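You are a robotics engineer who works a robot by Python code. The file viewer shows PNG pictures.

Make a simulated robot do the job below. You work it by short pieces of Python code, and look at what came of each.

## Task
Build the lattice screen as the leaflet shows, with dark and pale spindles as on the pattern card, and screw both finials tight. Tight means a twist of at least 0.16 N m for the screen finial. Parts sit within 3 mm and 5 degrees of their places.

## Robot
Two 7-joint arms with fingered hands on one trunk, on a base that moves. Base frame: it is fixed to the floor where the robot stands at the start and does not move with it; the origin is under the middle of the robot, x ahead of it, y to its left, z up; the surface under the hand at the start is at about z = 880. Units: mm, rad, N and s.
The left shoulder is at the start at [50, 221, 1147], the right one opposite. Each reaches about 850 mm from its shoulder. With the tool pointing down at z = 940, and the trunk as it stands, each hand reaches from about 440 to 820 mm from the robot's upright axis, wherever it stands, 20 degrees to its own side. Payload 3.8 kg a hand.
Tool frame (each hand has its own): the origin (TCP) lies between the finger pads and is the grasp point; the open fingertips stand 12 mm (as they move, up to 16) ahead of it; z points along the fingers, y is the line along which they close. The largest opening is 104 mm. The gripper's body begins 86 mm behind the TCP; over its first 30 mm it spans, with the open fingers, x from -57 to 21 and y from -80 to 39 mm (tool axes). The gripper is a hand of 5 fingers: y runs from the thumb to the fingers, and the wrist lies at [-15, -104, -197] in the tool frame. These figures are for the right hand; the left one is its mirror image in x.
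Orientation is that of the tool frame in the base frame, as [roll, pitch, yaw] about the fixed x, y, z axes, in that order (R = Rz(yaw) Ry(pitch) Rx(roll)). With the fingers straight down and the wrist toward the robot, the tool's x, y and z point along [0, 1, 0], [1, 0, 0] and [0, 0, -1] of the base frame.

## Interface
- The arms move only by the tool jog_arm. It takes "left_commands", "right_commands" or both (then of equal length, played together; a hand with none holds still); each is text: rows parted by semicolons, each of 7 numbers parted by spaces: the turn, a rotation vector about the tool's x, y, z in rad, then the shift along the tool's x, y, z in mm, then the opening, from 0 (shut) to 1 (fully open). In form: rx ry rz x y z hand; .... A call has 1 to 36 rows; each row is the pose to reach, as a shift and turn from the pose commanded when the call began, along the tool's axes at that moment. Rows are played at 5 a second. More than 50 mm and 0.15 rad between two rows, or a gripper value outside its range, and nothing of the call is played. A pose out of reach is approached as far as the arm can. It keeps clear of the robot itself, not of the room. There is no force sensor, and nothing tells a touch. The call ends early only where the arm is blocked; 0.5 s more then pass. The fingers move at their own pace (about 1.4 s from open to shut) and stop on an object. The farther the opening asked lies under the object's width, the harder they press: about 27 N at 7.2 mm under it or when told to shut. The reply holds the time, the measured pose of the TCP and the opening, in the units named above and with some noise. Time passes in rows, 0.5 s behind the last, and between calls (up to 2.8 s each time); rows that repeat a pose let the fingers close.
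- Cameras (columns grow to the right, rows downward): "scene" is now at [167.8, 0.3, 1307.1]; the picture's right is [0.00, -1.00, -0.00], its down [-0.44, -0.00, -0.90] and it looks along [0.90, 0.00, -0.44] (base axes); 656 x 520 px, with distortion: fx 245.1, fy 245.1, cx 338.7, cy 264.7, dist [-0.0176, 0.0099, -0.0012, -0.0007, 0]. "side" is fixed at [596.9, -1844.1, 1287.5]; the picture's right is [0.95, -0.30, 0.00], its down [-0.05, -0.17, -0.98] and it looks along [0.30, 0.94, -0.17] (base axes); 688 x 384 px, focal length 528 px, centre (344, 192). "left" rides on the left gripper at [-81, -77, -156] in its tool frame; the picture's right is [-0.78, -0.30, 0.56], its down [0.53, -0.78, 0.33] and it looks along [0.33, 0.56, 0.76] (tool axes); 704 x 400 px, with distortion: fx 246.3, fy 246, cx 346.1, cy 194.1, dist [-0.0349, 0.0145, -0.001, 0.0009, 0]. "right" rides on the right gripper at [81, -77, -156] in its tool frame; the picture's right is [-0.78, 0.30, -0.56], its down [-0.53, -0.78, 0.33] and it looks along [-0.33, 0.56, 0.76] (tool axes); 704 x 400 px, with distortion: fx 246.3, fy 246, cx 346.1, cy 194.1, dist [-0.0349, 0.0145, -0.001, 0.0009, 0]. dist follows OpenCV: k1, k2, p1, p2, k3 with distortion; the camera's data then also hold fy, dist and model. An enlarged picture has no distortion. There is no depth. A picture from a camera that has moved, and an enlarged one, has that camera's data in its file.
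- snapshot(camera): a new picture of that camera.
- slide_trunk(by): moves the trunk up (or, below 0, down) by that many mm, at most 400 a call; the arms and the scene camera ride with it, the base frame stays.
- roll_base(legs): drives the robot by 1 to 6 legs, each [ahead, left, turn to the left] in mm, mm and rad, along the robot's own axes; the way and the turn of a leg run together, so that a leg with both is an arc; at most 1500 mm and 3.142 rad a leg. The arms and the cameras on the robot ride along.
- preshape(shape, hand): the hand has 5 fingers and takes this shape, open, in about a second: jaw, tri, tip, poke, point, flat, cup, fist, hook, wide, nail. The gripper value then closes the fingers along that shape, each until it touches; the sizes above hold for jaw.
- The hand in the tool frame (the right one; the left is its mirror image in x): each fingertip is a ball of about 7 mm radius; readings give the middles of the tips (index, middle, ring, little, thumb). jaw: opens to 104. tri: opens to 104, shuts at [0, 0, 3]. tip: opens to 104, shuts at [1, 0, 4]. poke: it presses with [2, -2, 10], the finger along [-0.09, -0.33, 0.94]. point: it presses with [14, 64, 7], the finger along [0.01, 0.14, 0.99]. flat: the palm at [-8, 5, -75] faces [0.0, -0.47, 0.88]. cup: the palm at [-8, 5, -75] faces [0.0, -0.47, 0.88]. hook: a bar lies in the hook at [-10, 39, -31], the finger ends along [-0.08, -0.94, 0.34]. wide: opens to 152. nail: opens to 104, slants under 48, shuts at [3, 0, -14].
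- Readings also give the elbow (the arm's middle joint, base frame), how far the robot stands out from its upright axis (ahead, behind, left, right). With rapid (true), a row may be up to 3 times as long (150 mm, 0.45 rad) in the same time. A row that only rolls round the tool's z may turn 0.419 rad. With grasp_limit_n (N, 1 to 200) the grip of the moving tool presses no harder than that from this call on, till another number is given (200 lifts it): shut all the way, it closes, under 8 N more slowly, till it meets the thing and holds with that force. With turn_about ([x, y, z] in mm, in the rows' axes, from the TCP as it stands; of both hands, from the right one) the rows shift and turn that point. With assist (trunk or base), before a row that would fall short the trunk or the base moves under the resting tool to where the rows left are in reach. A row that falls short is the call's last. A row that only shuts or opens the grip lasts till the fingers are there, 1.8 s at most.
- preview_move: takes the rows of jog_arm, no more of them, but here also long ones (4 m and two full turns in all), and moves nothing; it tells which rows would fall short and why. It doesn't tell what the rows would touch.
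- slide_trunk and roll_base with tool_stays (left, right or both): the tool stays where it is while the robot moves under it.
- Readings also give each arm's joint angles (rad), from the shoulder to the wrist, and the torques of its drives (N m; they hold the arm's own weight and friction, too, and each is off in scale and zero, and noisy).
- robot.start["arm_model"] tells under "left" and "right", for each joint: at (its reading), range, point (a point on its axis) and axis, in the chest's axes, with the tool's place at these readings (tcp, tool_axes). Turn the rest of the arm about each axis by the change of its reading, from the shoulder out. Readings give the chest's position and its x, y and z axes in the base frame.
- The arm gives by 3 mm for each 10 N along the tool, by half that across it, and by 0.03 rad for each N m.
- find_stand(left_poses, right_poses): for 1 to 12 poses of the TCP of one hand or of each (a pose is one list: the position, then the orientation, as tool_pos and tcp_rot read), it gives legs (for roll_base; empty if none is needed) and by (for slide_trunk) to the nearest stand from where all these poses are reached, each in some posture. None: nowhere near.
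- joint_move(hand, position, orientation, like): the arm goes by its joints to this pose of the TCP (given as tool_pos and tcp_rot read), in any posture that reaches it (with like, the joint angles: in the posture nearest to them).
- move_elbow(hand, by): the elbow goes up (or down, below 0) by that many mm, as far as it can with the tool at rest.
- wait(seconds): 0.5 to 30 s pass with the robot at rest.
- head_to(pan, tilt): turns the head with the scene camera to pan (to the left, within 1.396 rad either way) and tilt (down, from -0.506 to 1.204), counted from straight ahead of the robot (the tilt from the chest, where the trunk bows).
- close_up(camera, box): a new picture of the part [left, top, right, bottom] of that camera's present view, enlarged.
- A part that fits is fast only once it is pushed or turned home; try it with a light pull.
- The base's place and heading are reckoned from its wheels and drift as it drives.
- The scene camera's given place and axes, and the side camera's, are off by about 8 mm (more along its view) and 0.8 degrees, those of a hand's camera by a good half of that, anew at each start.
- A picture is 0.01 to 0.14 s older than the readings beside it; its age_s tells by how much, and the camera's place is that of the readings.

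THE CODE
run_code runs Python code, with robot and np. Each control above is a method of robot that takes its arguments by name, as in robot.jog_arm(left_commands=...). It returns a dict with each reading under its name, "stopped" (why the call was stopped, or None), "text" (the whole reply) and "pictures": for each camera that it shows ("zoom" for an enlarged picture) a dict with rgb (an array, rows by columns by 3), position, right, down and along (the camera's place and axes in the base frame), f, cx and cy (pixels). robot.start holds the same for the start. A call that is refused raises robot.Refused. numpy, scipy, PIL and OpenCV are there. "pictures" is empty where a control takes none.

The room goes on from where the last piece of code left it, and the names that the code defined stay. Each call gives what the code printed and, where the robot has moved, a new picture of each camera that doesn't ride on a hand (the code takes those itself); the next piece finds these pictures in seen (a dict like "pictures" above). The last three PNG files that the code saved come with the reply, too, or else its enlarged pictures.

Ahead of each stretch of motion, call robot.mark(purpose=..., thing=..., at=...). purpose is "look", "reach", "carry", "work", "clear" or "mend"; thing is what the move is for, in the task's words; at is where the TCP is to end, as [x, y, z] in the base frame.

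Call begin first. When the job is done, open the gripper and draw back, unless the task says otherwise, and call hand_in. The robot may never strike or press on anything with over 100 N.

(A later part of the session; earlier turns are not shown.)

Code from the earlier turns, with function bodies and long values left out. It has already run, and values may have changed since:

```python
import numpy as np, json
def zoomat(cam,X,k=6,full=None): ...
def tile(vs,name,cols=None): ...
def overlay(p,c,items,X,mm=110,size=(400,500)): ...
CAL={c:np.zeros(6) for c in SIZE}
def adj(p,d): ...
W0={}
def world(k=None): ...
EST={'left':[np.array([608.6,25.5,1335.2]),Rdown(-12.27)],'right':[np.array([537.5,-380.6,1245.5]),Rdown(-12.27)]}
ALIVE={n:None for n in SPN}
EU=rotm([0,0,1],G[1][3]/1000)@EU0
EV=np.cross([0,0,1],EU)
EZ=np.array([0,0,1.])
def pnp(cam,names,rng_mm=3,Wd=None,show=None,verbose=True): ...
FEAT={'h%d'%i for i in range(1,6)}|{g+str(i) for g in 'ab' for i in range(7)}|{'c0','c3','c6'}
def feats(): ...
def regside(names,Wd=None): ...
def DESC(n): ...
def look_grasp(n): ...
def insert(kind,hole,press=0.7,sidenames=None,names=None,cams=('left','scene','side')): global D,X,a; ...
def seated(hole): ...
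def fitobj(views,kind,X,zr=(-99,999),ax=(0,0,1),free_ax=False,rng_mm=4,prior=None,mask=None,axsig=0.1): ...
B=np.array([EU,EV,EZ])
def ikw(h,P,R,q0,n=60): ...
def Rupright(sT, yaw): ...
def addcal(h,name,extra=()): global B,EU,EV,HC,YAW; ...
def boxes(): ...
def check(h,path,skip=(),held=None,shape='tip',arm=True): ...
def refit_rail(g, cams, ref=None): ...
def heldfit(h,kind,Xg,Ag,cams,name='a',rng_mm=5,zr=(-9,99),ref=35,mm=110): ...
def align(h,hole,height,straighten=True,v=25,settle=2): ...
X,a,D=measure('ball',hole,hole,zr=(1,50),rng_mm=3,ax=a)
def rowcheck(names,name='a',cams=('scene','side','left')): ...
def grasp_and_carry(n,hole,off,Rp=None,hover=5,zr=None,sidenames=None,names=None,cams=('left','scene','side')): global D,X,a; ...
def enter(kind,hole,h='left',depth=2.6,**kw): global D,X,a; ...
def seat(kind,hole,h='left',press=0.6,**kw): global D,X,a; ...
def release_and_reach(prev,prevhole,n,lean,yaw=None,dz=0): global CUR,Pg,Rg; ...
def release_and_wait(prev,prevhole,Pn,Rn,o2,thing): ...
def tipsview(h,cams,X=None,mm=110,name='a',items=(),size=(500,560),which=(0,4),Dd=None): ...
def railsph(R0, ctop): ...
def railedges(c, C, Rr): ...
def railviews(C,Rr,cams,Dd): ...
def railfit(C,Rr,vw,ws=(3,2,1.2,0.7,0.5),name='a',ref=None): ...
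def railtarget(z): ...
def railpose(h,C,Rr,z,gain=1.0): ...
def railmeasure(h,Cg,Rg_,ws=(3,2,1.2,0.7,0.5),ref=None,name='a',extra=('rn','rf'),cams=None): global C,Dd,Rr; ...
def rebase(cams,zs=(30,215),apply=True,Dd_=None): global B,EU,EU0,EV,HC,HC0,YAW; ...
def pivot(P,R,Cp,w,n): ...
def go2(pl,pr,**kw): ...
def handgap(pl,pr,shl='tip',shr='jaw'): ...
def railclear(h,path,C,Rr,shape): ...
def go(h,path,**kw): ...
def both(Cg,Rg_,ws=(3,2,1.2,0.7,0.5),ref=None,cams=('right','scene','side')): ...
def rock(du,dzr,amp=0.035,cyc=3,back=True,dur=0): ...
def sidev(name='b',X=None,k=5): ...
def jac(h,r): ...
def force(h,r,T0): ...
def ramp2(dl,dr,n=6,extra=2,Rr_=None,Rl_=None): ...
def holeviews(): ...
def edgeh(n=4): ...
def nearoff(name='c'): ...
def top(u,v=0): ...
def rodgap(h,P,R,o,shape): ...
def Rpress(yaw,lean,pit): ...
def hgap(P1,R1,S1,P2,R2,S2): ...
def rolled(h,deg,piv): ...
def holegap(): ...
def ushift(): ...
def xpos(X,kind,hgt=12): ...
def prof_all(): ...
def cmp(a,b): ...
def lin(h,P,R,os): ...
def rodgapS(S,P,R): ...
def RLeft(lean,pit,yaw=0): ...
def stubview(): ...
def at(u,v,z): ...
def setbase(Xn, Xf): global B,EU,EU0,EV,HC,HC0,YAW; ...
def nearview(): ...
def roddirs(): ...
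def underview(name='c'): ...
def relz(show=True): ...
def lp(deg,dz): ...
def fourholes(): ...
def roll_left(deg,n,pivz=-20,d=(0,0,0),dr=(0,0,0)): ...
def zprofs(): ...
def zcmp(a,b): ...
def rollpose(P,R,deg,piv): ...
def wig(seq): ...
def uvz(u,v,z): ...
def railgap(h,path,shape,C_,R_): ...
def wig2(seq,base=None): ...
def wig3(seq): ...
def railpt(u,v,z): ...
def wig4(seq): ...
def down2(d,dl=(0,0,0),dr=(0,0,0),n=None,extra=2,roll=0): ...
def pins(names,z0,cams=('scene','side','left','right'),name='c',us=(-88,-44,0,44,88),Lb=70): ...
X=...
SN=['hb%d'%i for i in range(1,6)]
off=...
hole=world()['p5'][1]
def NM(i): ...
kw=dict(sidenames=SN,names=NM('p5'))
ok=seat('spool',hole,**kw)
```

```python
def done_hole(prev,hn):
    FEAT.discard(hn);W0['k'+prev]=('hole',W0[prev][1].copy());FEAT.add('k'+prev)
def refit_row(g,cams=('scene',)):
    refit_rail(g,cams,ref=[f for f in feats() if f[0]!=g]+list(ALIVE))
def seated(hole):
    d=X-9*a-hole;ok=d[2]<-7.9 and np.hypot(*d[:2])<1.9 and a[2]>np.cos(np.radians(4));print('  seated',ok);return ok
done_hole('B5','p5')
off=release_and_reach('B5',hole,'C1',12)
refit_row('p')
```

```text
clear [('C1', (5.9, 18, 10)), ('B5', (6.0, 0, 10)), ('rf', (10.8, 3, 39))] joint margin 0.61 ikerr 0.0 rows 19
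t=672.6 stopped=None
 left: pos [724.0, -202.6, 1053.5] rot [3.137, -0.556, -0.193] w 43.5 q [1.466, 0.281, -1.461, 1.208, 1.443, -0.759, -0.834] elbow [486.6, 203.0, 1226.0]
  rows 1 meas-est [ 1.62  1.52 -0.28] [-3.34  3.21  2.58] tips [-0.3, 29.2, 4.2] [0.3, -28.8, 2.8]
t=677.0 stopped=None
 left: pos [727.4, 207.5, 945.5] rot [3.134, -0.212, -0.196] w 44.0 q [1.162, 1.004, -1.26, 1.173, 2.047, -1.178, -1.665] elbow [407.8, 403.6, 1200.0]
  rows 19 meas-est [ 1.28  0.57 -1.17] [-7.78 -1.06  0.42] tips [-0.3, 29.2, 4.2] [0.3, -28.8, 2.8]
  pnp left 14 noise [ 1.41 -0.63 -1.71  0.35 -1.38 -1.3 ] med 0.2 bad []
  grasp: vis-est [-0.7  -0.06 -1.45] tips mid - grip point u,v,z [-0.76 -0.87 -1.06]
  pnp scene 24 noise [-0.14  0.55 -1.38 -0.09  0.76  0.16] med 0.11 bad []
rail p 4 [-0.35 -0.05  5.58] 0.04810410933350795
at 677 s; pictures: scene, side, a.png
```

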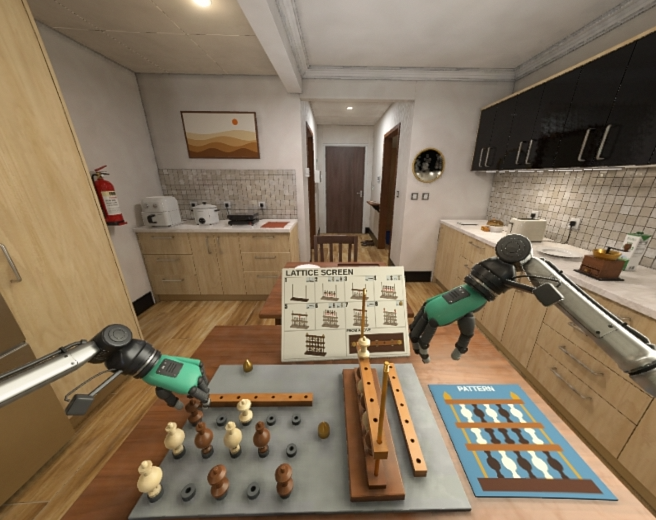

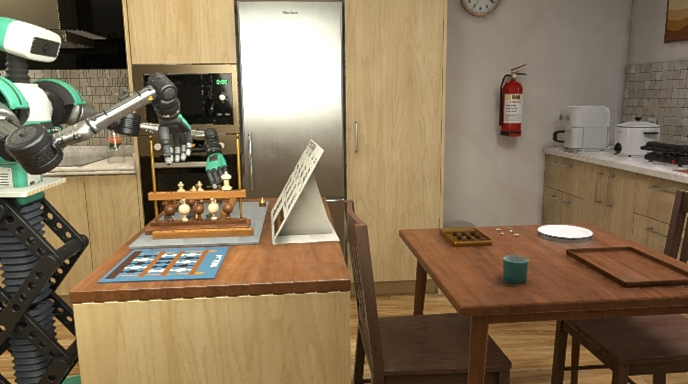

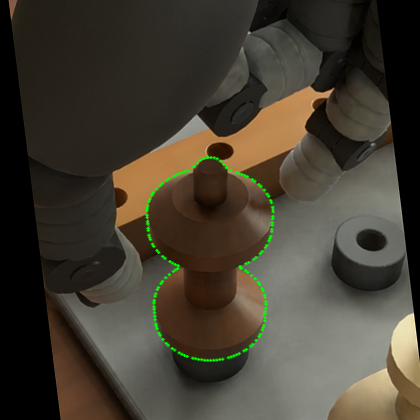

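```python
def place(n,hn,off,Rp_=None):
    global hole,kw
    kind=W0[n][0];hole=world()[hn][1];kw=dict(sidenames=SN,names=NM(hn))
    if not grasp_and_carry(n,hole,off,Rp=Rp_,**kw): return False
    d=X-9*a-hole
    if a[2]<np.cos(np.radians(4.5)) or np.hypot(*d[:2])>4.5 or not(2<d[2]<9): print('CHECK');return False
    a0=a.copy();ok=enter(kind,hole,depth=3.0,**kw);d=X-9*a-hole
    ok=ok or (np.hypot(*d[:2])<0.8 and d[2]<0.3 and np.linalg.norm(a-a0)<0.02)
    return ok and seat(kind,hole,**kw)
ok=place('C1','p4',off);print(ok)
```

```text
clear [('C2', (13.9, 15, 69)), ('C3', (14.4, 5, 69)), ('B5', (16.1, 15, 68)), ('rf', (36.0, 12, 39)), ('A4', (36.9, 15, 68))] joint margin 0.57 ikerr 0.0 rows 16
t=681.4 stopped=None
 left: pos [683.4, -194.4, 1069.9] rot [3.137, -0.212, -0.196] w 28.3 q [1.531, 0.211, -1.426, 1.054, 1.763, -1.038, -0.869] elbow [490.2, 181.6, 1247.7]
  rows 18 meas-est [2.05 1.09 1.18] [-4.91 -1.63  1.05] tips [-0.1, 18.7, 4.0] [-0.3, -22.6, 2.9]
  pnp left 9 noise [-1.46 -2.59 -0.22 -1.12 -1.7   1.02] med 0.07 bad []
  pnp scene 19 noise [ 0.25  0.36 -1.22 -0.44  0.66  0.37] med 0.07 bad []
  side ['hb4'] [-0.63 -0.48 -0.14] spread mm [0. 0. 0.]
  fit2 171 / 222 tilt u,v deg [-0.16 -0.07] tip-hole u,v,z [1.73 1.09 6.92]
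  fit3 204 / 335 tilt u,v deg [-0.09 -0.23] tip-hole u,v,z [1.97 0.95 6.33]
  vis-est [0.4  0.17 2.12]
t=682.4 stopped=None
 left: pos [681.3, -195.6, 1060.1] rot [3.135, -0.212, -0.193] w 27.7 q [1.515, 0.216, -1.429, 1.068, 1.752, -1.023, -0.864] elbow [488.1, 185.1, 1241.6]
  rows 4 meas-est [2.07 0.44 0.7 ] [-6.82 -1.26  3.63] tips [-0.1, 18.7, 4.0] [-0.2, -23.1, 3.1]
  pnp left 9 noise [-0.78 -1.19  0.27  0.04 -0.33  1.22] med 0.05 bad []
  pnp scene 19 noise [ 0.02  0.37 -1.56 -0.19  0.71  0.23] med 0.07 bad []
  side ['hb4', 'hb5'] [-0.52 -0.52 -0.11] spread mm [0.15 0.07 0.05]
  fit2 173 / 207 tilt u,v deg [-0.05 -0.02] tip-hole u,v,z [ 0.23  0.04 -2.13]
  fit3 213 / 303 tilt u,v deg [-0.22 -0.19] tip-hole u,v,z [ 0.55 -0.05 -2.53]
  entered True
t=683.1 stopped=None
 left: pos [680.6, -193.6, 1055.8] rot [3.135, -0.212, -0.193] w 27.9 q [1.503, 0.22, -1.431, 1.073, 1.747, -1.014, -0.867] elbow [489.5, 185.9, 1237.1]
  rows 2 meas-est [1.62 2.21 3.07] [-6.82 -1.26  3.63] tips [-0.1, 18.7, 4.0] [-0.2, -23.1, 3.1]
  pnp left 9 noise [-0.07 -2.11 -1.29 -0.77 -0.18 -0.94] med 0.04 bad []
  pnp scene 19 noise [ 0.02  0.43 -1.49 -0.32  0.73  0.26] med 0.07 bad []
  side ['hb4'] [-0.58 -0.48 -0.13] spread mm [0. 0. 0.]
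  fit2 154 / 194 tilt u,v deg [-0.2  -0.01] tip-hole u,v,z [-0.12  0.39 -9.14]
  fit3 196 / 281 tilt u,v deg [-0.35 -0.13] tip-hole u,v,z [ 0.07  0.36 -9.33]
  seated True
True
at 683 s; pictures: scene, side, a.png, b.png, c.png
```

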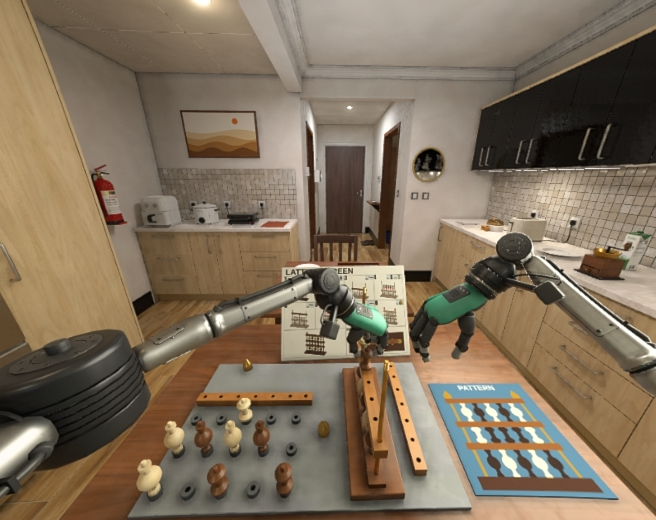

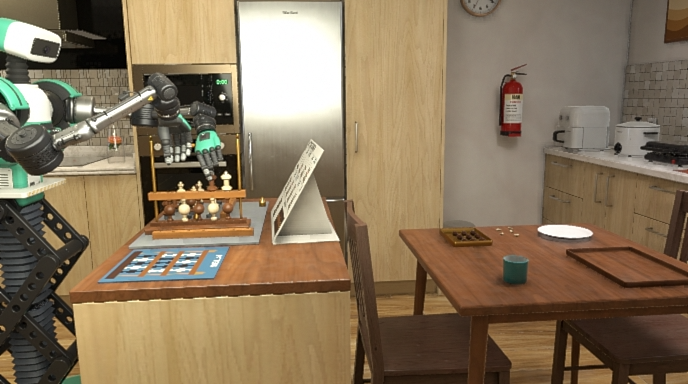

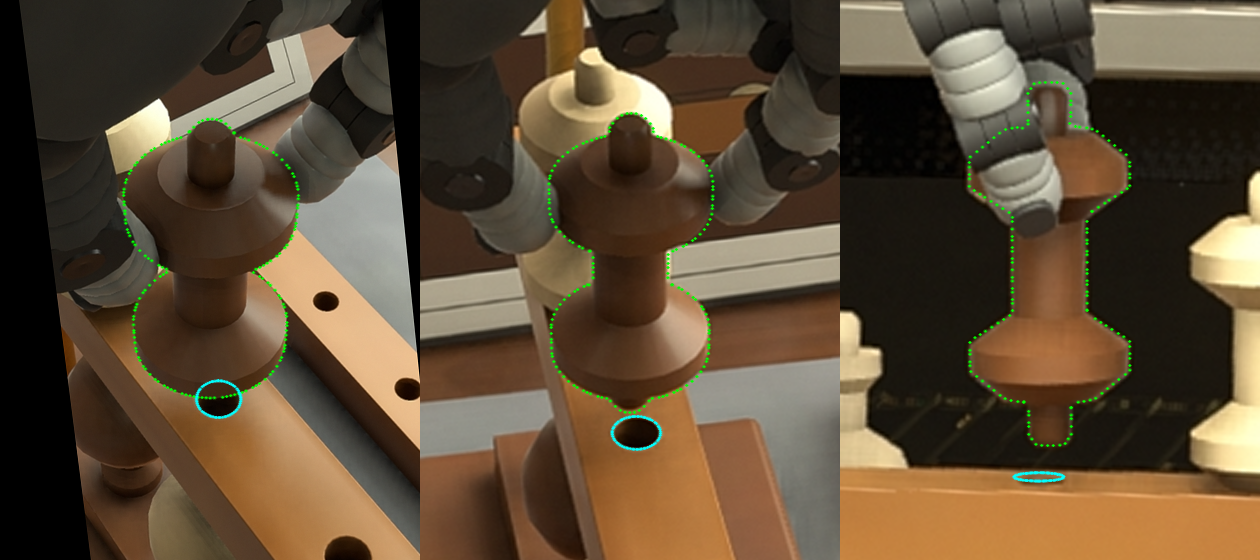

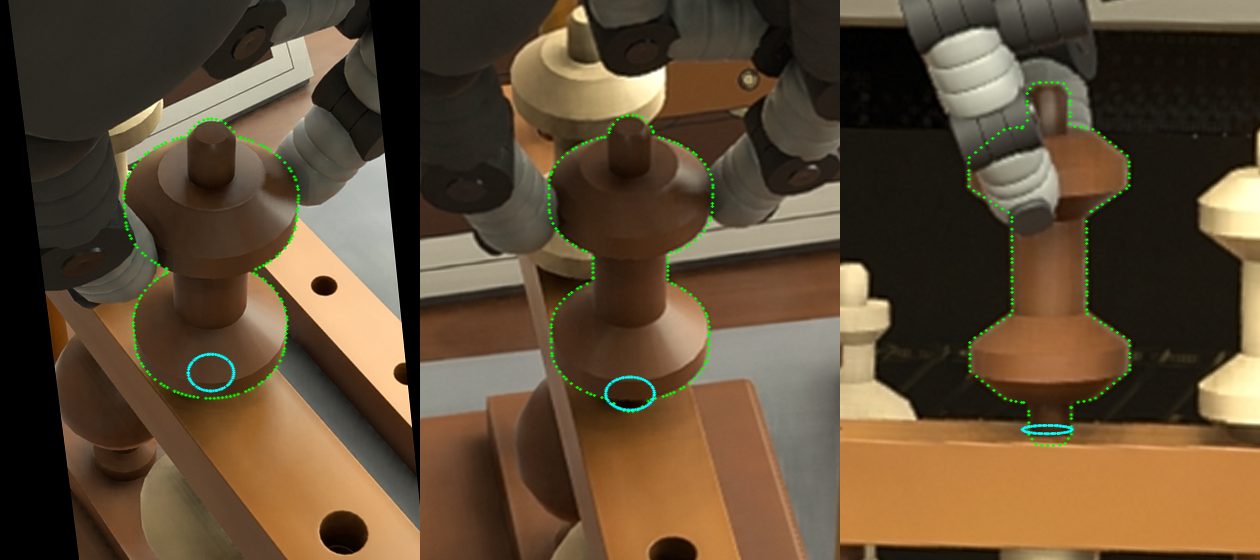

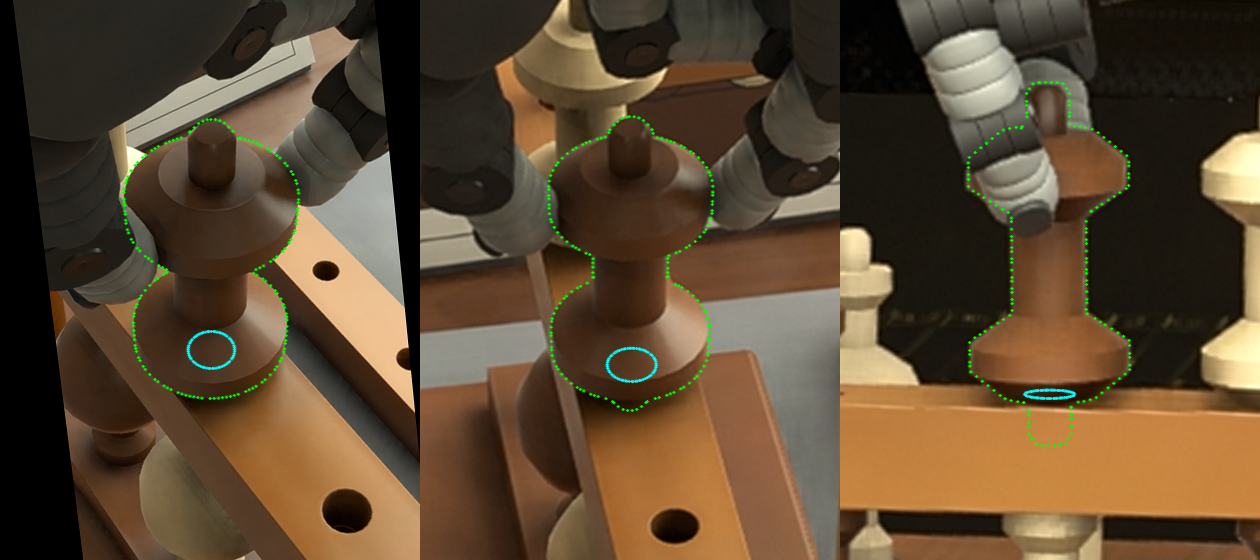

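```python
done_hole('C1','p4')
off=release_and_reach('C1',hole,'A3',8)
if off is not None:
    refit_row('p');ok=place('A3','p3',off);print(ok)
```

```text
clear [('C1', (5.5, 0, 10)), ('A3', (5.9, 16, 10)), ('B3', (18.9, 16, 36)), ('B5', (22.0, 0, 36)), ('B4', (24.8, 16, 39))] joint margin 0.49 ikerr 0.0 rows 17
t=684.8 stopped=None
 left: pos [680.7, -193.7, 1055.4] rot [3.135, -0.212, -0.195] w 43.5 q [1.503, 0.22, -1.431, 1.072, 1.747, -1.014, -0.869] elbow [493.0, 185.6, 1236.7]
  rows 1 meas-est [1.66 1.9  1.57] [-6.82 -1.25  1.63] tips [0.1, 28.7, 3.9] [-0.4, -30.2, 3.1]
t=688.8 stopped=None
 left: pos [566.9, 120.4, 943.7] rot [3.137, -0.143, -0.197] w 43.5 q [1.129, 1.286, -1.403, 1.951, 1.868, -0.878, -1.168] elbow [356.0, 458.5, 1220.2]
  rows 17 meas-est [ 2.32 -0.42 -2.99] [-5.12 -2.42  0.36] tips [0.1, 28.7, 3.9] [-0.4, -30.2, 3.1]
  pnp left 8 noise [ 1.05 -0.74 -0.21  0.03 -1.78  0.87] med 0.11 bad []
  grasp: vis-est [ 0.14 -0.68 -3.02] tips mid - grip point u,v,z [ 0.07 -0.36 -2.65]
  pnp scene 20 noise [-0.07  0.54 -1.3  -0.15  0.85  0.35] med 0.09 bad []
rail p 3 [-0.05  0.01 -0.77] 0.05897537772693795
  clear [('A4', (15.3, 14, 69)), ('C1', (15.8, 13, 68)), ('B4', (16.1, 5, 68)), ('B3', (18.5, 0, 36)), ('C5', (37.8, 14, 68))] joint margin 0.51 ikerr 0.0 rows 15
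t=693.3 stopped=None
 left: pos [641.2, -184.3, 1072.6] rot [3.137, -0.141, -0.199] w 23.6 q [1.518, 0.3, -1.421, 1.253, 1.747, -1.061, -0.724] elbow [490.5, 208.7, 1244.2]
  rows 18 meas-est [2.81 2.72 2.44] [-4.73 -0.45 -1.63] tips [0.3, 18.2, 4.3] [0.1, -21.1, 3.3]
  pnp left 8 noise [-0.67 -1.54 -0.91 -1.76 -1.11 -0.22] med 0.06 bad []
  pnp scene 19 noise [-0.15  0.62 -1.5  -0.03  0.82  0.24] med 0.08 bad []
  side ['hb2', 'hb4', 'hb5'] [-0.47 -0.49 -0.09] spread mm [0.33 0.13 0.11]
  fit2 179 / 211 tilt u,v deg [0.25 0.93] tip-hole u,v,z [-1.17  1.53  7.79]
  fit3 218 / 330 tilt u,v deg [0.09 0.78] tip-hole u,v,z [-0.73  1.38  7.18]
  vis-est [0.53 1.59 2.94]
t=694.5 stopped=None
 left: pos [642.1, -189.0, 1063.8] rot [3.137, -0.141, -0.197] w 23.6 q [1.503, 0.291, -1.424, 1.241, 1.738, -1.051, -0.733] elbow [491.1, 206.5, 1238.3]
  rows 4 meas-est [ 3.27 -0.48  3.82] [-4.73 -0.45  0.37] tips [0.3, 18.2, 4.3] [0.1, -21.1, 3.3]
  pnp left 8 noise [ 1.08 -1.22 -1.36 -2.15 -0.56 -0.46] med 0.04 bad []
  pnp scene 19 noise [-0.04  0.59 -1.58  0.06  0.83  0.34] med 0.08 bad []
  side ['hb4', 'hb5'] [-0.59 -0.53 -0.12] spread mm [0.14 0.07 0.05]
  fit2 170 / 205 tilt u,v deg [0.35 1.15] tip-hole u,v,z [ 0.43 -0.05 -1.83]
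  fit3 196 / 302 tilt u,v deg [0.43 0.9 ] tip-hole u,v,z [ 0.61 -0.12 -2.29]
  entered True
t=695.4 stopped=None
 left: pos [640.3, -187.5, 1055.5] rot [3.138, -0.141, -0.199] w 23.6 q [1.492, 0.293, -1.428, 1.248, 1.728, -1.04, -0.731] elbow [489.1, 204.4, 1234.5]
  rows 2 meas-est [2.36 1.4  2.43] [-3.76 -0.65 -1.49] tips [0.3, 18.2, 4.3] [0.1, -21.1, 3.3]
  pnp left 8 noise [ 0.82 -1.54 -1.52  0.6  -2.01 -1.11] med 0.04 bad []
  pnp scene 19 noise [-0.69  0.63 -1.44 -0.02  1.47 -0.13] med 0.1 bad []
  side ['hb5'] [-0.48 -0.54 -0.09] spread mm [0. 0. 0.]
  fit2 166 / 203 tilt u,v deg [-0.77  0.44] tip-hole u,v,z [-0.04 -0.59 -9.34]
  fit3 192 / 272 tilt u,v deg [-0.93  0.38] tip-hole u,v,z [-0.09 -0.54 -9.2 ]
  seated True
True
at 695 s; pictures: scene, side, a.png, b.png, c.png
```

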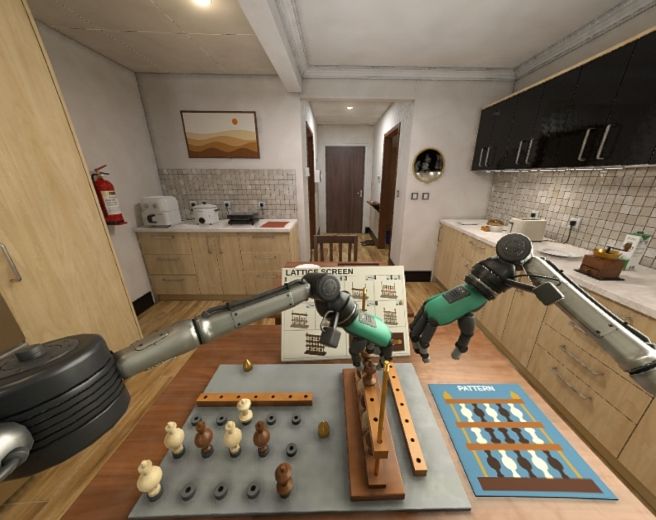

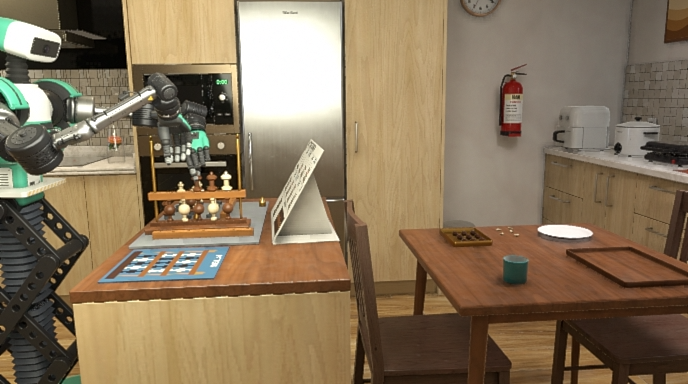

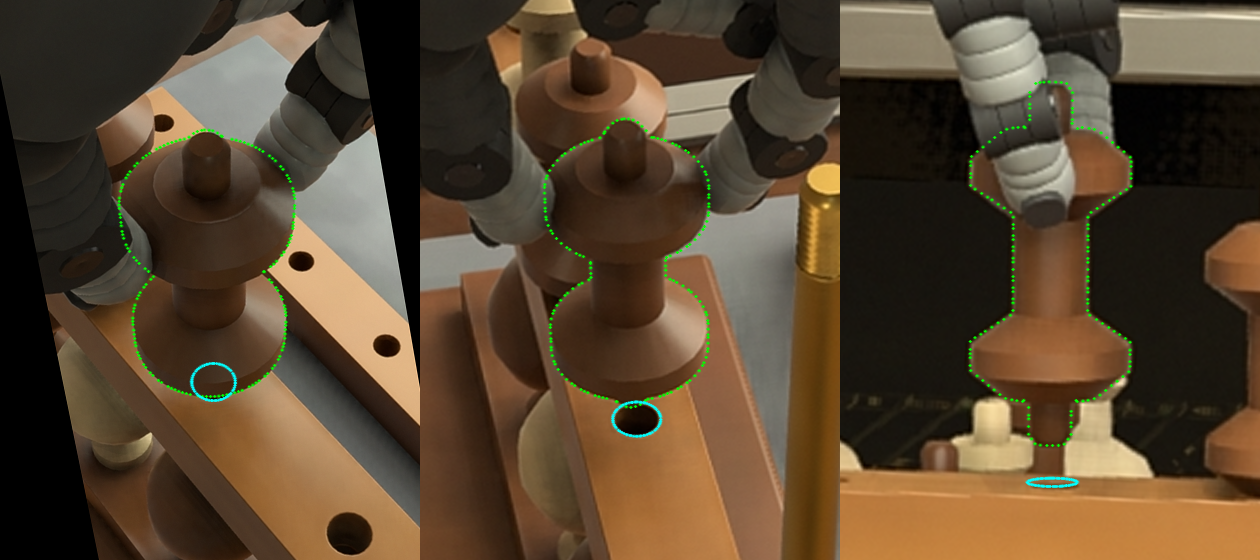

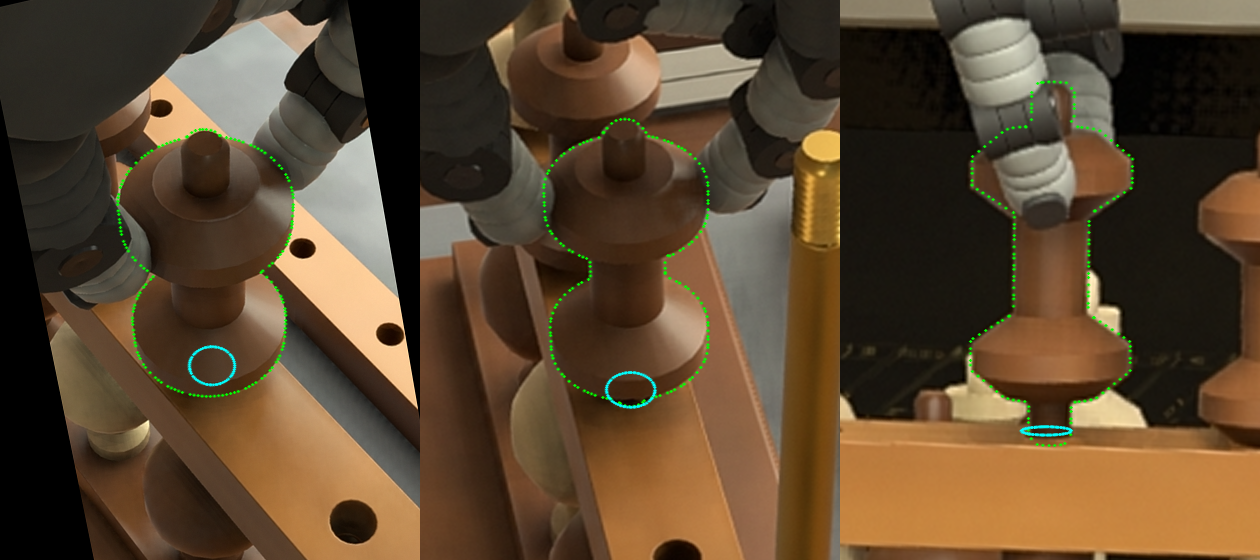

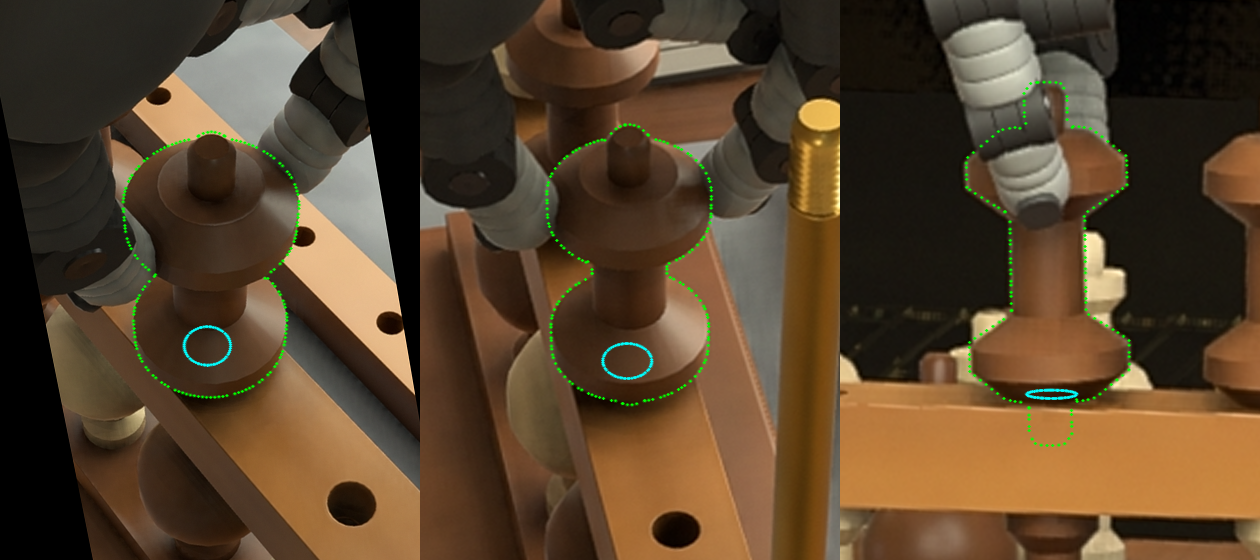

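```python
done_hole('A3','p3')
off=release_and_reach('A3',hole,'A5',4,dz=1.5)
if off is not None:
    refit_row('p');ok=place('A5','p2',off);print(ok)
```

```text
clear [('A3', (4.7, 0, 10)), ('A5', (6.0, 13, 10)), ('C1', (19.2, 0, 36))] joint margin 0.51 ikerr 0.0 rows 14
t=697.1 stopped=None
 left: pos [640.7, -187.6, 1055.3] rot [3.137, -0.141, -0.199] w 42.0 q [1.491, 0.291, -1.428, 1.246, 1.73, -1.04, -0.733] elbow [489.1, 204.4, 1234.5]
  rows 1 meas-est [2.63 0.66 0.44] [-4.73 -0.45 -1.63] tips [-0.5, 29.0, 4.1] [-0.2, -30.8, 3.1]
t=700.3 stopped=None
 left: pos [544.1, 3.6, 948.0] rot [3.137, -0.075, -0.196] w 42.0 q [1.253, 0.981, -1.503, 1.941, 1.679, -0.869, -0.766] elbow [419.0, 396.2, 1201.7]
  rows 14 meas-est [ 4.01 -1.79 -0.18] [-5.51 -4.19  1.68] tips [-0.5, 29.0, 4.1] [-0.2, -30.8, 3.1]
  pnp left 8 noise [-0.26 -1.54 -0.42  0.32 -1.13  0.94] med 0.12 bad []
  grasp: vis-est [ 2.17 -3.01  1.44] tips mid - grip point u,v,z [ 2.36 -2.09  3.21]
  pnp scene 15 noise [ 0.06  0.57 -1.44  0.04  0.81  0.41] med 0.08 bad []
rail p 2 [ 0.05 -0.03 -0.24] 0.024689223038876662
  clear [('C5', (15.3, 11, 69)), ('A3', (15.6, 10, 68)), ('A2', (37.8, 11, 68)), ('A4', (38.5, 11, 68))] joint margin 0.53 ikerr 0.0 rows 12
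t=704.4 stopped=None
 left: pos [596.8, -176.6, 1070.2] rot [3.137, -0.075, -0.196] w 21.9 q [1.508, 0.37, -1.435, 1.429, 1.744, -1.061, -0.592] elbow [490.9, 231.7, 1246.4]
  rows 15 meas-est [1.25 1.93 0.08] [-5.51 -4.19  1.68] tips [-1.3, 16.7, 4.4] [-0.8, -22.2, 4.1]
  pnp left 5 noise [ 0.41 -1.77 -0.19  0.97  1.22 -0.94] med 0.05 bad []
  pnp scene 18 noise [-0.16  0.4  -1.38 -0.19  0.57  0.29] med 0.09 bad []
  side ['hb2', 'hb4', 'hb5'] [-0.45 -0.49 -0.08] spread mm [0.28 0.13 0.09]
  fit2 163 / 198 tilt u,v deg [1.86 1.67] tip-hole u,v,z [-0.28  1.35  6.17]
  fit3 227 / 310 tilt u,v deg [1.71 1.59] tip-hole u,v,z [0.08 1.22 5.74]
  vis-est [-1.53  1.64 -0.17]
t=705.5 stopped=None
 left: pos [595.4, -177.3, 1060.6] rot [3.137, -0.077, -0.196] w 21.9 q [1.494, 0.368, -1.44, 1.426, 1.733, -1.049, -0.599] elbow [491.5, 227.2, 1238.4]
  rows 4 meas-est [ 0.17  2.41 -0.78] [-5.9  -6.15  1.67] tips [-1.3, 16.7, 4.4] [-0.8, -22.2, 4.1]
  pnp left 5 noise [ 0.24 -1.14 -0.77 -0.87 -0.59 -0.7 ] med 0.09 bad []
  pnp scene 18 noise [-0.09  0.4  -1.55 -0.14  0.67  0.35] med 0.09 bad []
  side ['hb4'] [-0.65 -0.49 -0.15] spread mm [0. 0. 0.]
  fit2 147 / 197 tilt u,v deg [1.64 1.85] tip-hole u,v,z [-0.28  0.6  -1.25]
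  fit3 199 / 291 tilt u,v deg [2.05 2.01] tip-hole u,v,z [ 0.01  0.29 -2.02]
  entered True
t=706.4 stopped=None
 left: pos [595.0, -179.3, 1054.3] rot [3.137, -0.077, -0.196] w 21.9 q [1.484, 0.368, -1.443, 1.431, 1.724, -1.04, -0.595] elbow [490.6, 228.7, 1236.4]
  rows 2 meas-est [1.36 1.62 0.1 ] [-5.9  -6.15  1.67] tips [-1.3, 16.7, 4.4] [-0.8, -22.2, 4.1]
  pnp left 4 noise [ 0.6  -1.45 -0.07  0.38 -0.64 -0.65] med 0.06 bad []
  pnp scene 17 noise [ 0.08  0.41 -1.27 -0.37  0.7   0.46] med 0.08 bad []
  side ['hb4'] [-0.64 -0.49 -0.14] spread mm [0. 0. 0.]
  fit2 139 / 180 tilt u,v deg [0.63 1.45] tip-hole u,v,z [-0.45 -0.24 -8.27]
  fit3 199 / 278 tilt u,v deg [0.87 1.68] tip-hole u,v,z [-0.16 -0.54 -8.87]
  seated True
True
at 706 s; pictures: scene, side, a.png, b.png, c.png
```

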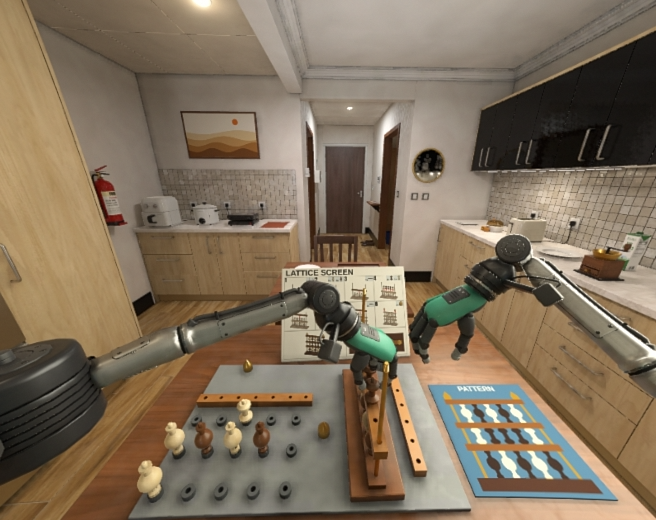

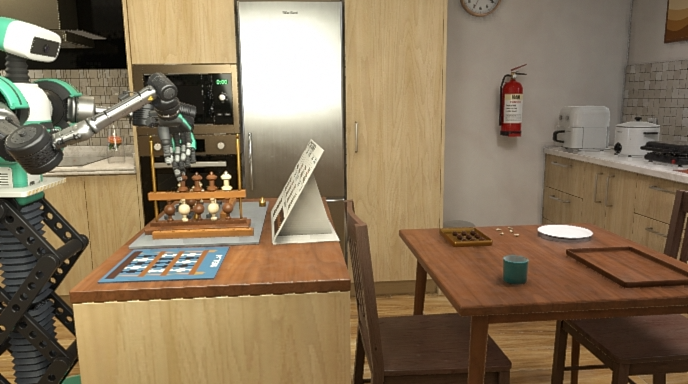

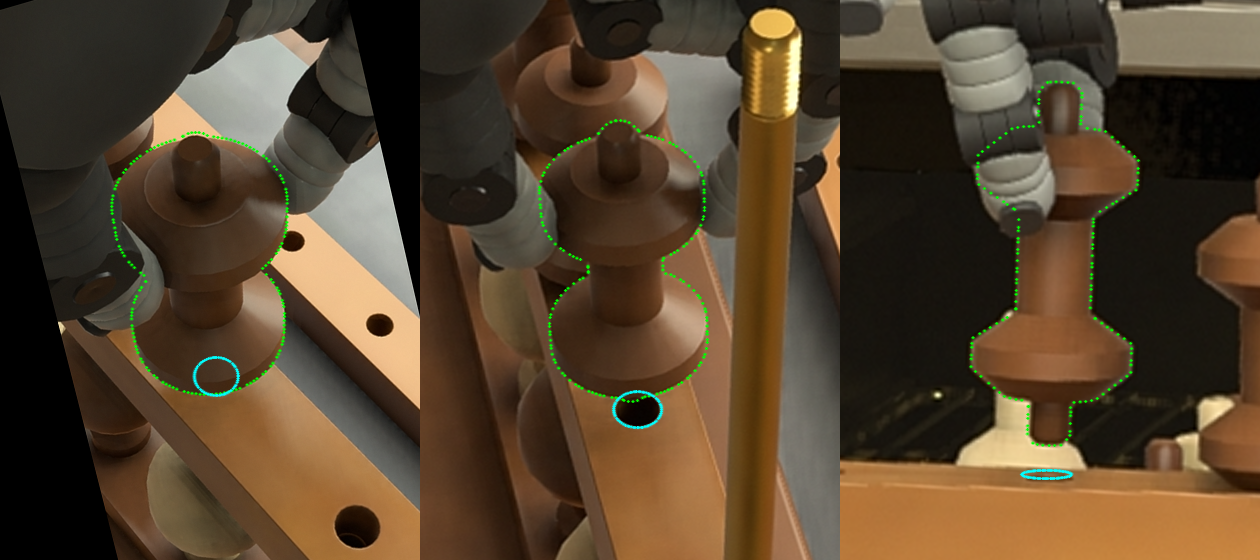

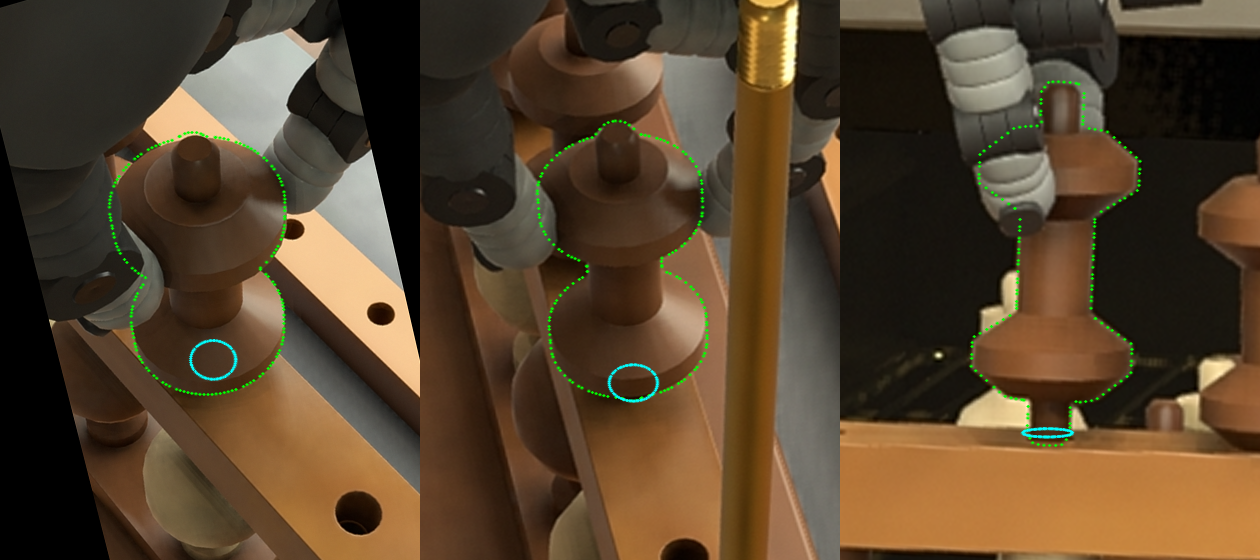

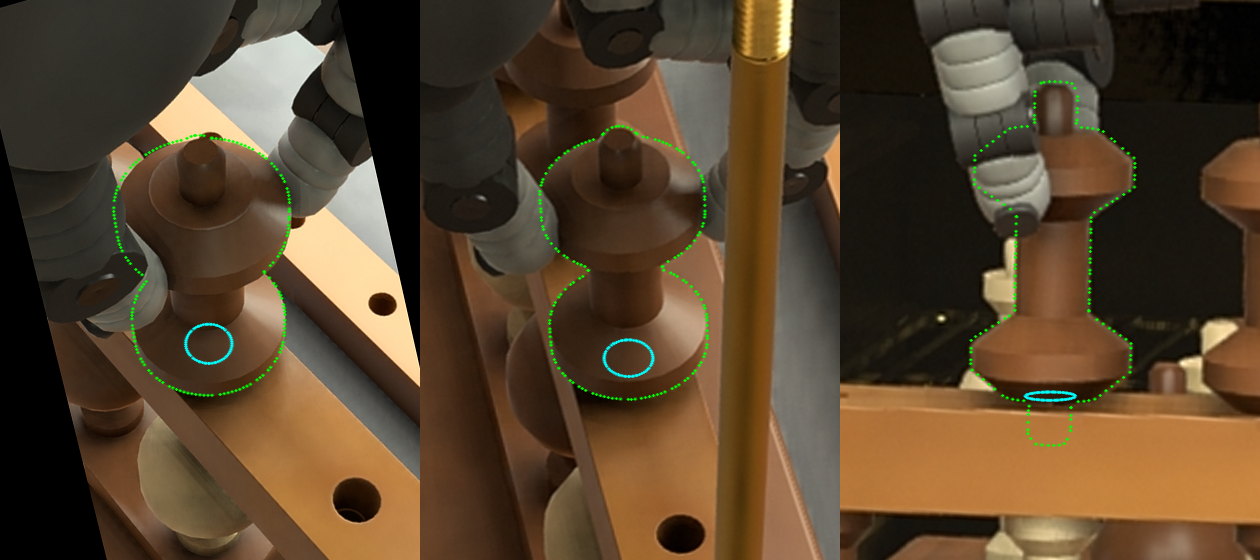

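```python
done_hole('A5','p2')
off=release_and_reach('A5',hole,'C3',0,dz=0.5)
if off is not None:
    refit_row('p');ok=place('C3','p1',off*0.7);print(ok)
```

```text
clear [('A5', (4.4, 0, 10)), ('C3', (5.9, 14, 10)), ('A3', (16.2, 0, 36))] joint margin 0.58 ikerr 0.0 rows 15
t=708.1 stopped=None
 left: pos [595.2, -179.5, 1054.0] rot [3.137, -0.077, -0.196] w 41.7 q [1.484, 0.368, -1.443, 1.429, 1.724, -1.038, -0.597] elbow [489.4, 225.9, 1235.9]
  rows 1 meas-est [ 2.15  0.26 -0.74] [-5.9  -6.15  1.67] tips [0.3, 29.3, 5.0] [0.8, -29.7, 3.2]
t=711.6 stopped=None
 left: pos [703.2, 93.6, 946.4] rot [3.14, -0.005, -0.195] w 41.7 q [1.257, 0.773, -1.346, 1.145, 1.986, -1.241, -1.346] elbow [449.9, 345.0, 1191.9]
  rows 15 meas-est [ 1.07  2.15 -0.86] [-2.54 -4.59  3.  ] tips [0.3, 29.3, 5.0] [0.8, -29.7, 3.2]
  pnp left 12 noise [ 0.79 -0.75  0.33  1.43 -0.28 -1.32] med 0.12 bad []
  grasp: vis-est [-0.96  2.38 -2.61] tips mid - grip point u,v,z [-0.85  1.89 -2.31]
  pnp scene 24 noise [-0.2   0.59 -1.36 -0.04  0.93  0.21] med 0.1 bad []
rail p 1 [0.   0.02 0.  ] 9.13419739845267e-09
  clear [('rn', (11.9, 11, 9)), ('A2', (15.2, 13, 69)), ('A5', (15.7, 12, 68)), ('B4', (17.9, 4, 68)), ('B3', (36.0, 3, 68))] joint margin 0.63 ikerr 0.0 rows 14
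t=716.0 stopped=None
 left: pos [553.0, -169.5, 1070.0] rot [3.135, -0.003, -0.195] w 22.4 q [1.504, 0.422, -1.435, 1.571, 1.756, -1.07, -0.476] elbow [486.2, 243.6, 1239.6]
  rows 17 meas-est [ 0.33  0.48 -0.07] [-7.05 -1.66  3.  ] tips [0.1, 18.1, 4.0] [0.3, -22.5, 3.1]
  pnp left 3 noise [ 0.46 -0.83 -0.89  0.85  0.59 -1.27] med 0.11 bad []
  pnp scene 16 noise [-0.06  0.33 -1.22 -0.53  0.7   0.44] med 0.1 bad []
  side ['hb4', 'hb5'] [-0.49 -0.52 -0.1 ] spread mm [0.07 0.07 0.03]
  fit2 122 / 173 tilt u,v deg [ 1.57 -1.65] tip-hole u,v,z [0.52 0.48 3.95]
  fit3 196 / 286 tilt u,v deg [ 1.34 -2.15] tip-hole u,v,z [0.11 0.83 4.6 ]
  vis-est [-0.84  0.7  -0.21]
t=716.9 stopped=None
 left: pos [552.5, -170.8, 1063.9] rot [3.133, -0.004, -0.195] w 22.4 q [1.494, 0.421, -1.438, 1.569, 1.745, -1.058, -0.476] elbow [490.6, 245.7, 1233.3]
  rows 3 meas-est [ 0.11 -0.03  1.43] [-9.21 -2.25  2.99] tips [0.1, 18.1, 4.0] [0.3, -22.5, 3.1]
  pnp left 3 noise [ 0.25 -1.15  0.    3.09  0.48  0.82] med 0.04 bad []
  pnp scene 16 noise [ 0.09  0.44 -1.09 -0.5   0.78  0.53] med 0.08 bad []
  side ['hb4', 'hb5'] [-0.5  -0.51 -0.1 ] spread mm [0.09 0.08 0.04]
  fit2 125 / 184 tilt u,v deg [ 2.81 -2.41] tip-hole u,v,z [ 0.19 -1.29 -1.16]
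  fit3 177 / 271 tilt u,v deg [ 1.79 -2.12] tip-hole u,v,z [ 0.51 -1.35 -0.93]
  entered False
False
at 717 s; pictures: scene, side, a.png, b.png
```

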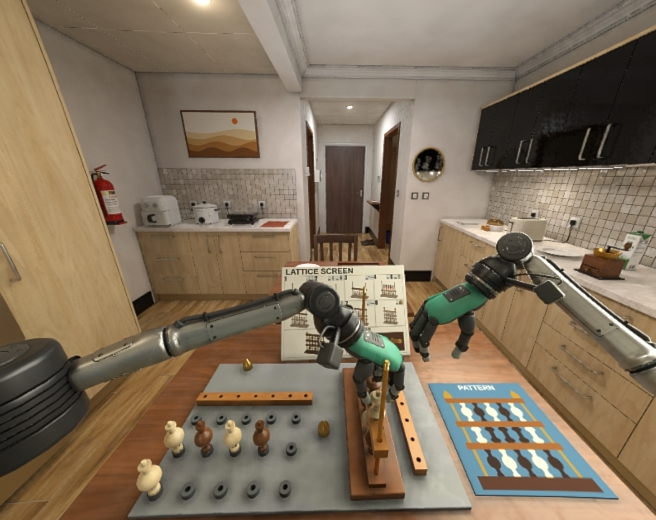

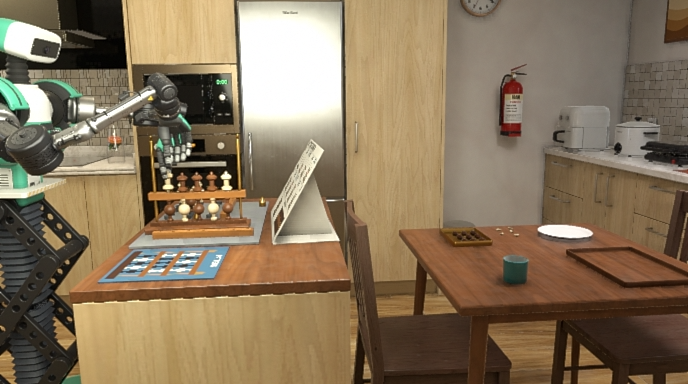

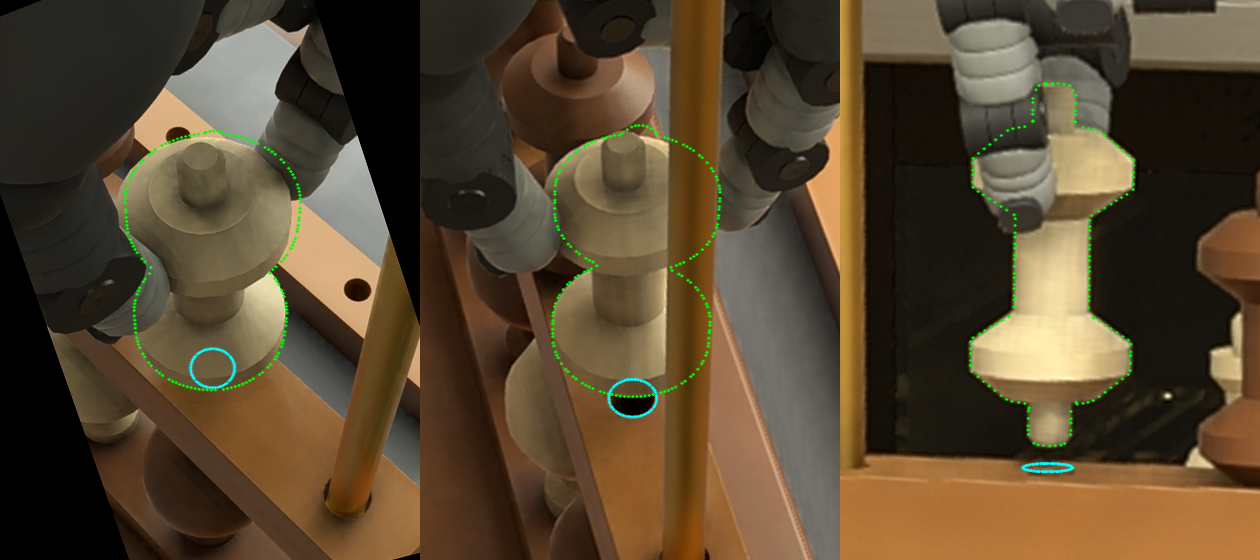

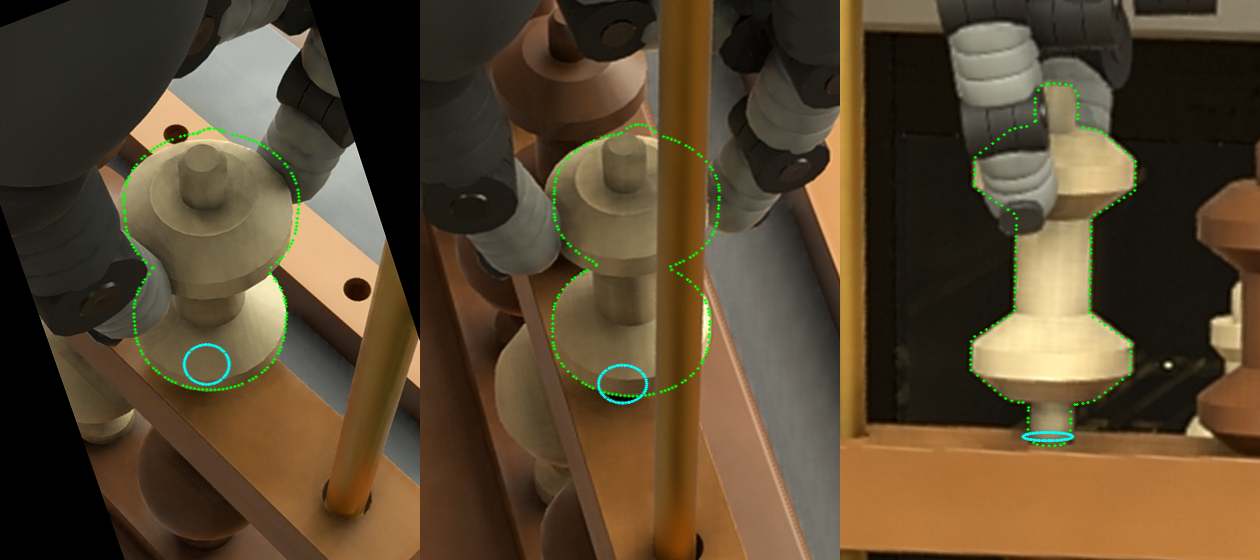

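```python
def measure2(kind,Xg,hole,ax,zr,name='b',cams=('left','scene','side')):
    vs=[];Dq={}
    for cam in cams:
        Dq[cam]=regside(SN) if cam=='side' else pnp(cam,kw['names'])[0]
        if Dq[cam] is None: Dq[cam]=CAL['side']+np.r_[0,0,0,-0.5,-0.5,-0.1]
        z=zoomat(cam,Xg+[0,0,25],k=5 if cam in('left','right') else 6);vs.append((z,adj(z,Dq[cam])))
    best=None
    for du in(-0.03,0,0.03):
        for dv in(-0.035,0,0.035):
            a0=np.array(ax)+EU*du+EV*dv
            Xf,af,inf=fitobj(vs,kind,Xg,zr=zr,free_ax=True,rng_mm=0,ax=a0)
            if best is None or inf['inl']>best[2]['inl']: best=(Xf,af,inf)
    Xf,af,inf=best;print('  fit',inf['inl'],'/',inf['n'],'tilt',np.degrees([af@EU,af@EV]),'tip-hole',B@(Xf-9*af-hole))
    tile([overlay(z,c,[(kind,Xf,af),('hole',hole,(0,0,1))],Xf+[0,0,22],105,(420,560)) for z,c in vs],name)
    return Xf,af,Dq
X,a,D=measure2('spool',X,hole,EZ+EU*0.03,(-9,60))
```

```text
pnp left 3 noise [ 0.25 -1.15  0.    3.09  0.47  0.82] med 0.04 bad []
  pnp scene 16 noise [ 0.08  0.45 -1.09 -0.49  0.79  0.52] med 0.08 bad []
  side ['hb4'] [-0.54 -0.46 -0.12] spread mm [0. 0. 0.]
  fit 330 / 457 tilt [0.28 1.64] tip-hole [ 1.24 -2.61 -1.13]
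at 717 s; pictures: b.png
```

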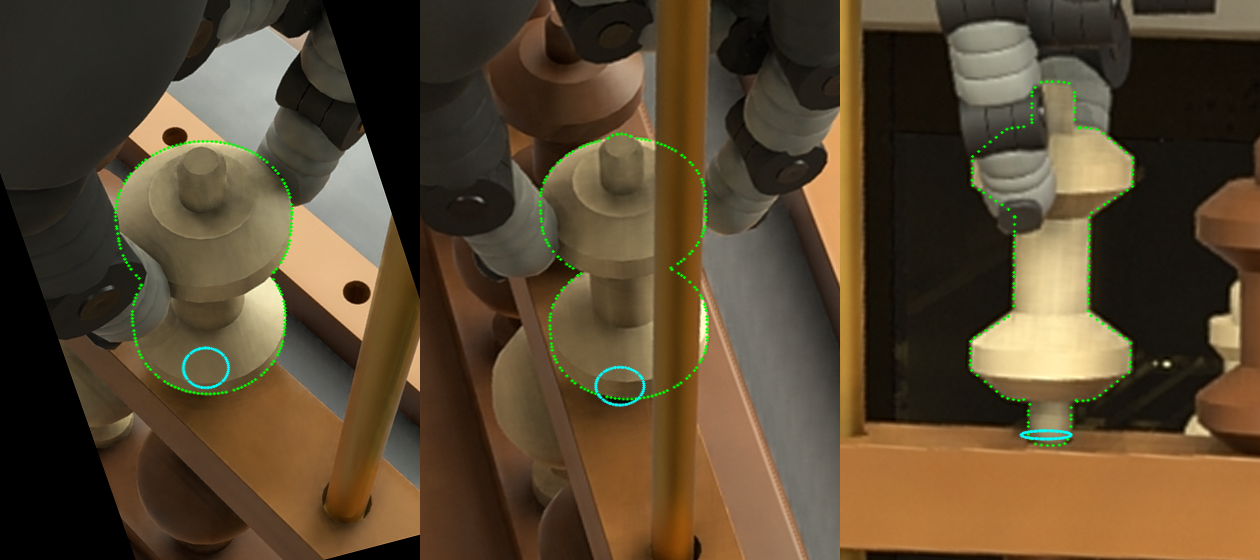

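```python
d=hole-(X-9*a);P,R=EST['left'];dxy=np.r_[d[:2],0]*0.85
go('left',[(p_,R,0.0) for p_ in [P+EZ*3+dxy*0.3,P+EZ*3.5+dxy,P+EZ*1.5+dxy,P-EZ*1+dxy,P-EZ*1.5+dxy]])
X,a,D=measure2('spool',hole+[0,0,7],hole,a,(-2,60))
```

```text
t=718.1 stopped=None
 left: pos [553.7, -167.1, 1059.4] rot [3.135, -0.003, -0.195] w 22.4 q [1.503, 0.433, -1.459, 1.581, 1.758, -1.044, -0.482] elbow [489.2, 247.4, 1236.2]
  rows 5 meas-est [ 1.9   1.29 -1.57] [-7.05 -1.66  3.  ] tips [0.1, 18.1, 4.0] [0.3, -22.5, 3.1]
  pnp left 3 noise [-0.06 -0.92 -0.68  1.78 -0.68  0.41] med 0.08 bad []
  pnp scene 16 noise [ 0.14  0.3  -1.23 -0.57  0.49  0.53] med 0.07 bad []
  side ['hb2', 'hb4', 'hb5'] [-0.46 -0.48 -0.08] spread mm [0.24 0.14 0.06]
  fit 316 / 440 tilt [-0.37  1.75] tip-hole [ 0.12  0.46 -3.1 ]
at 718 s; pictures: scene, side, b.png
```

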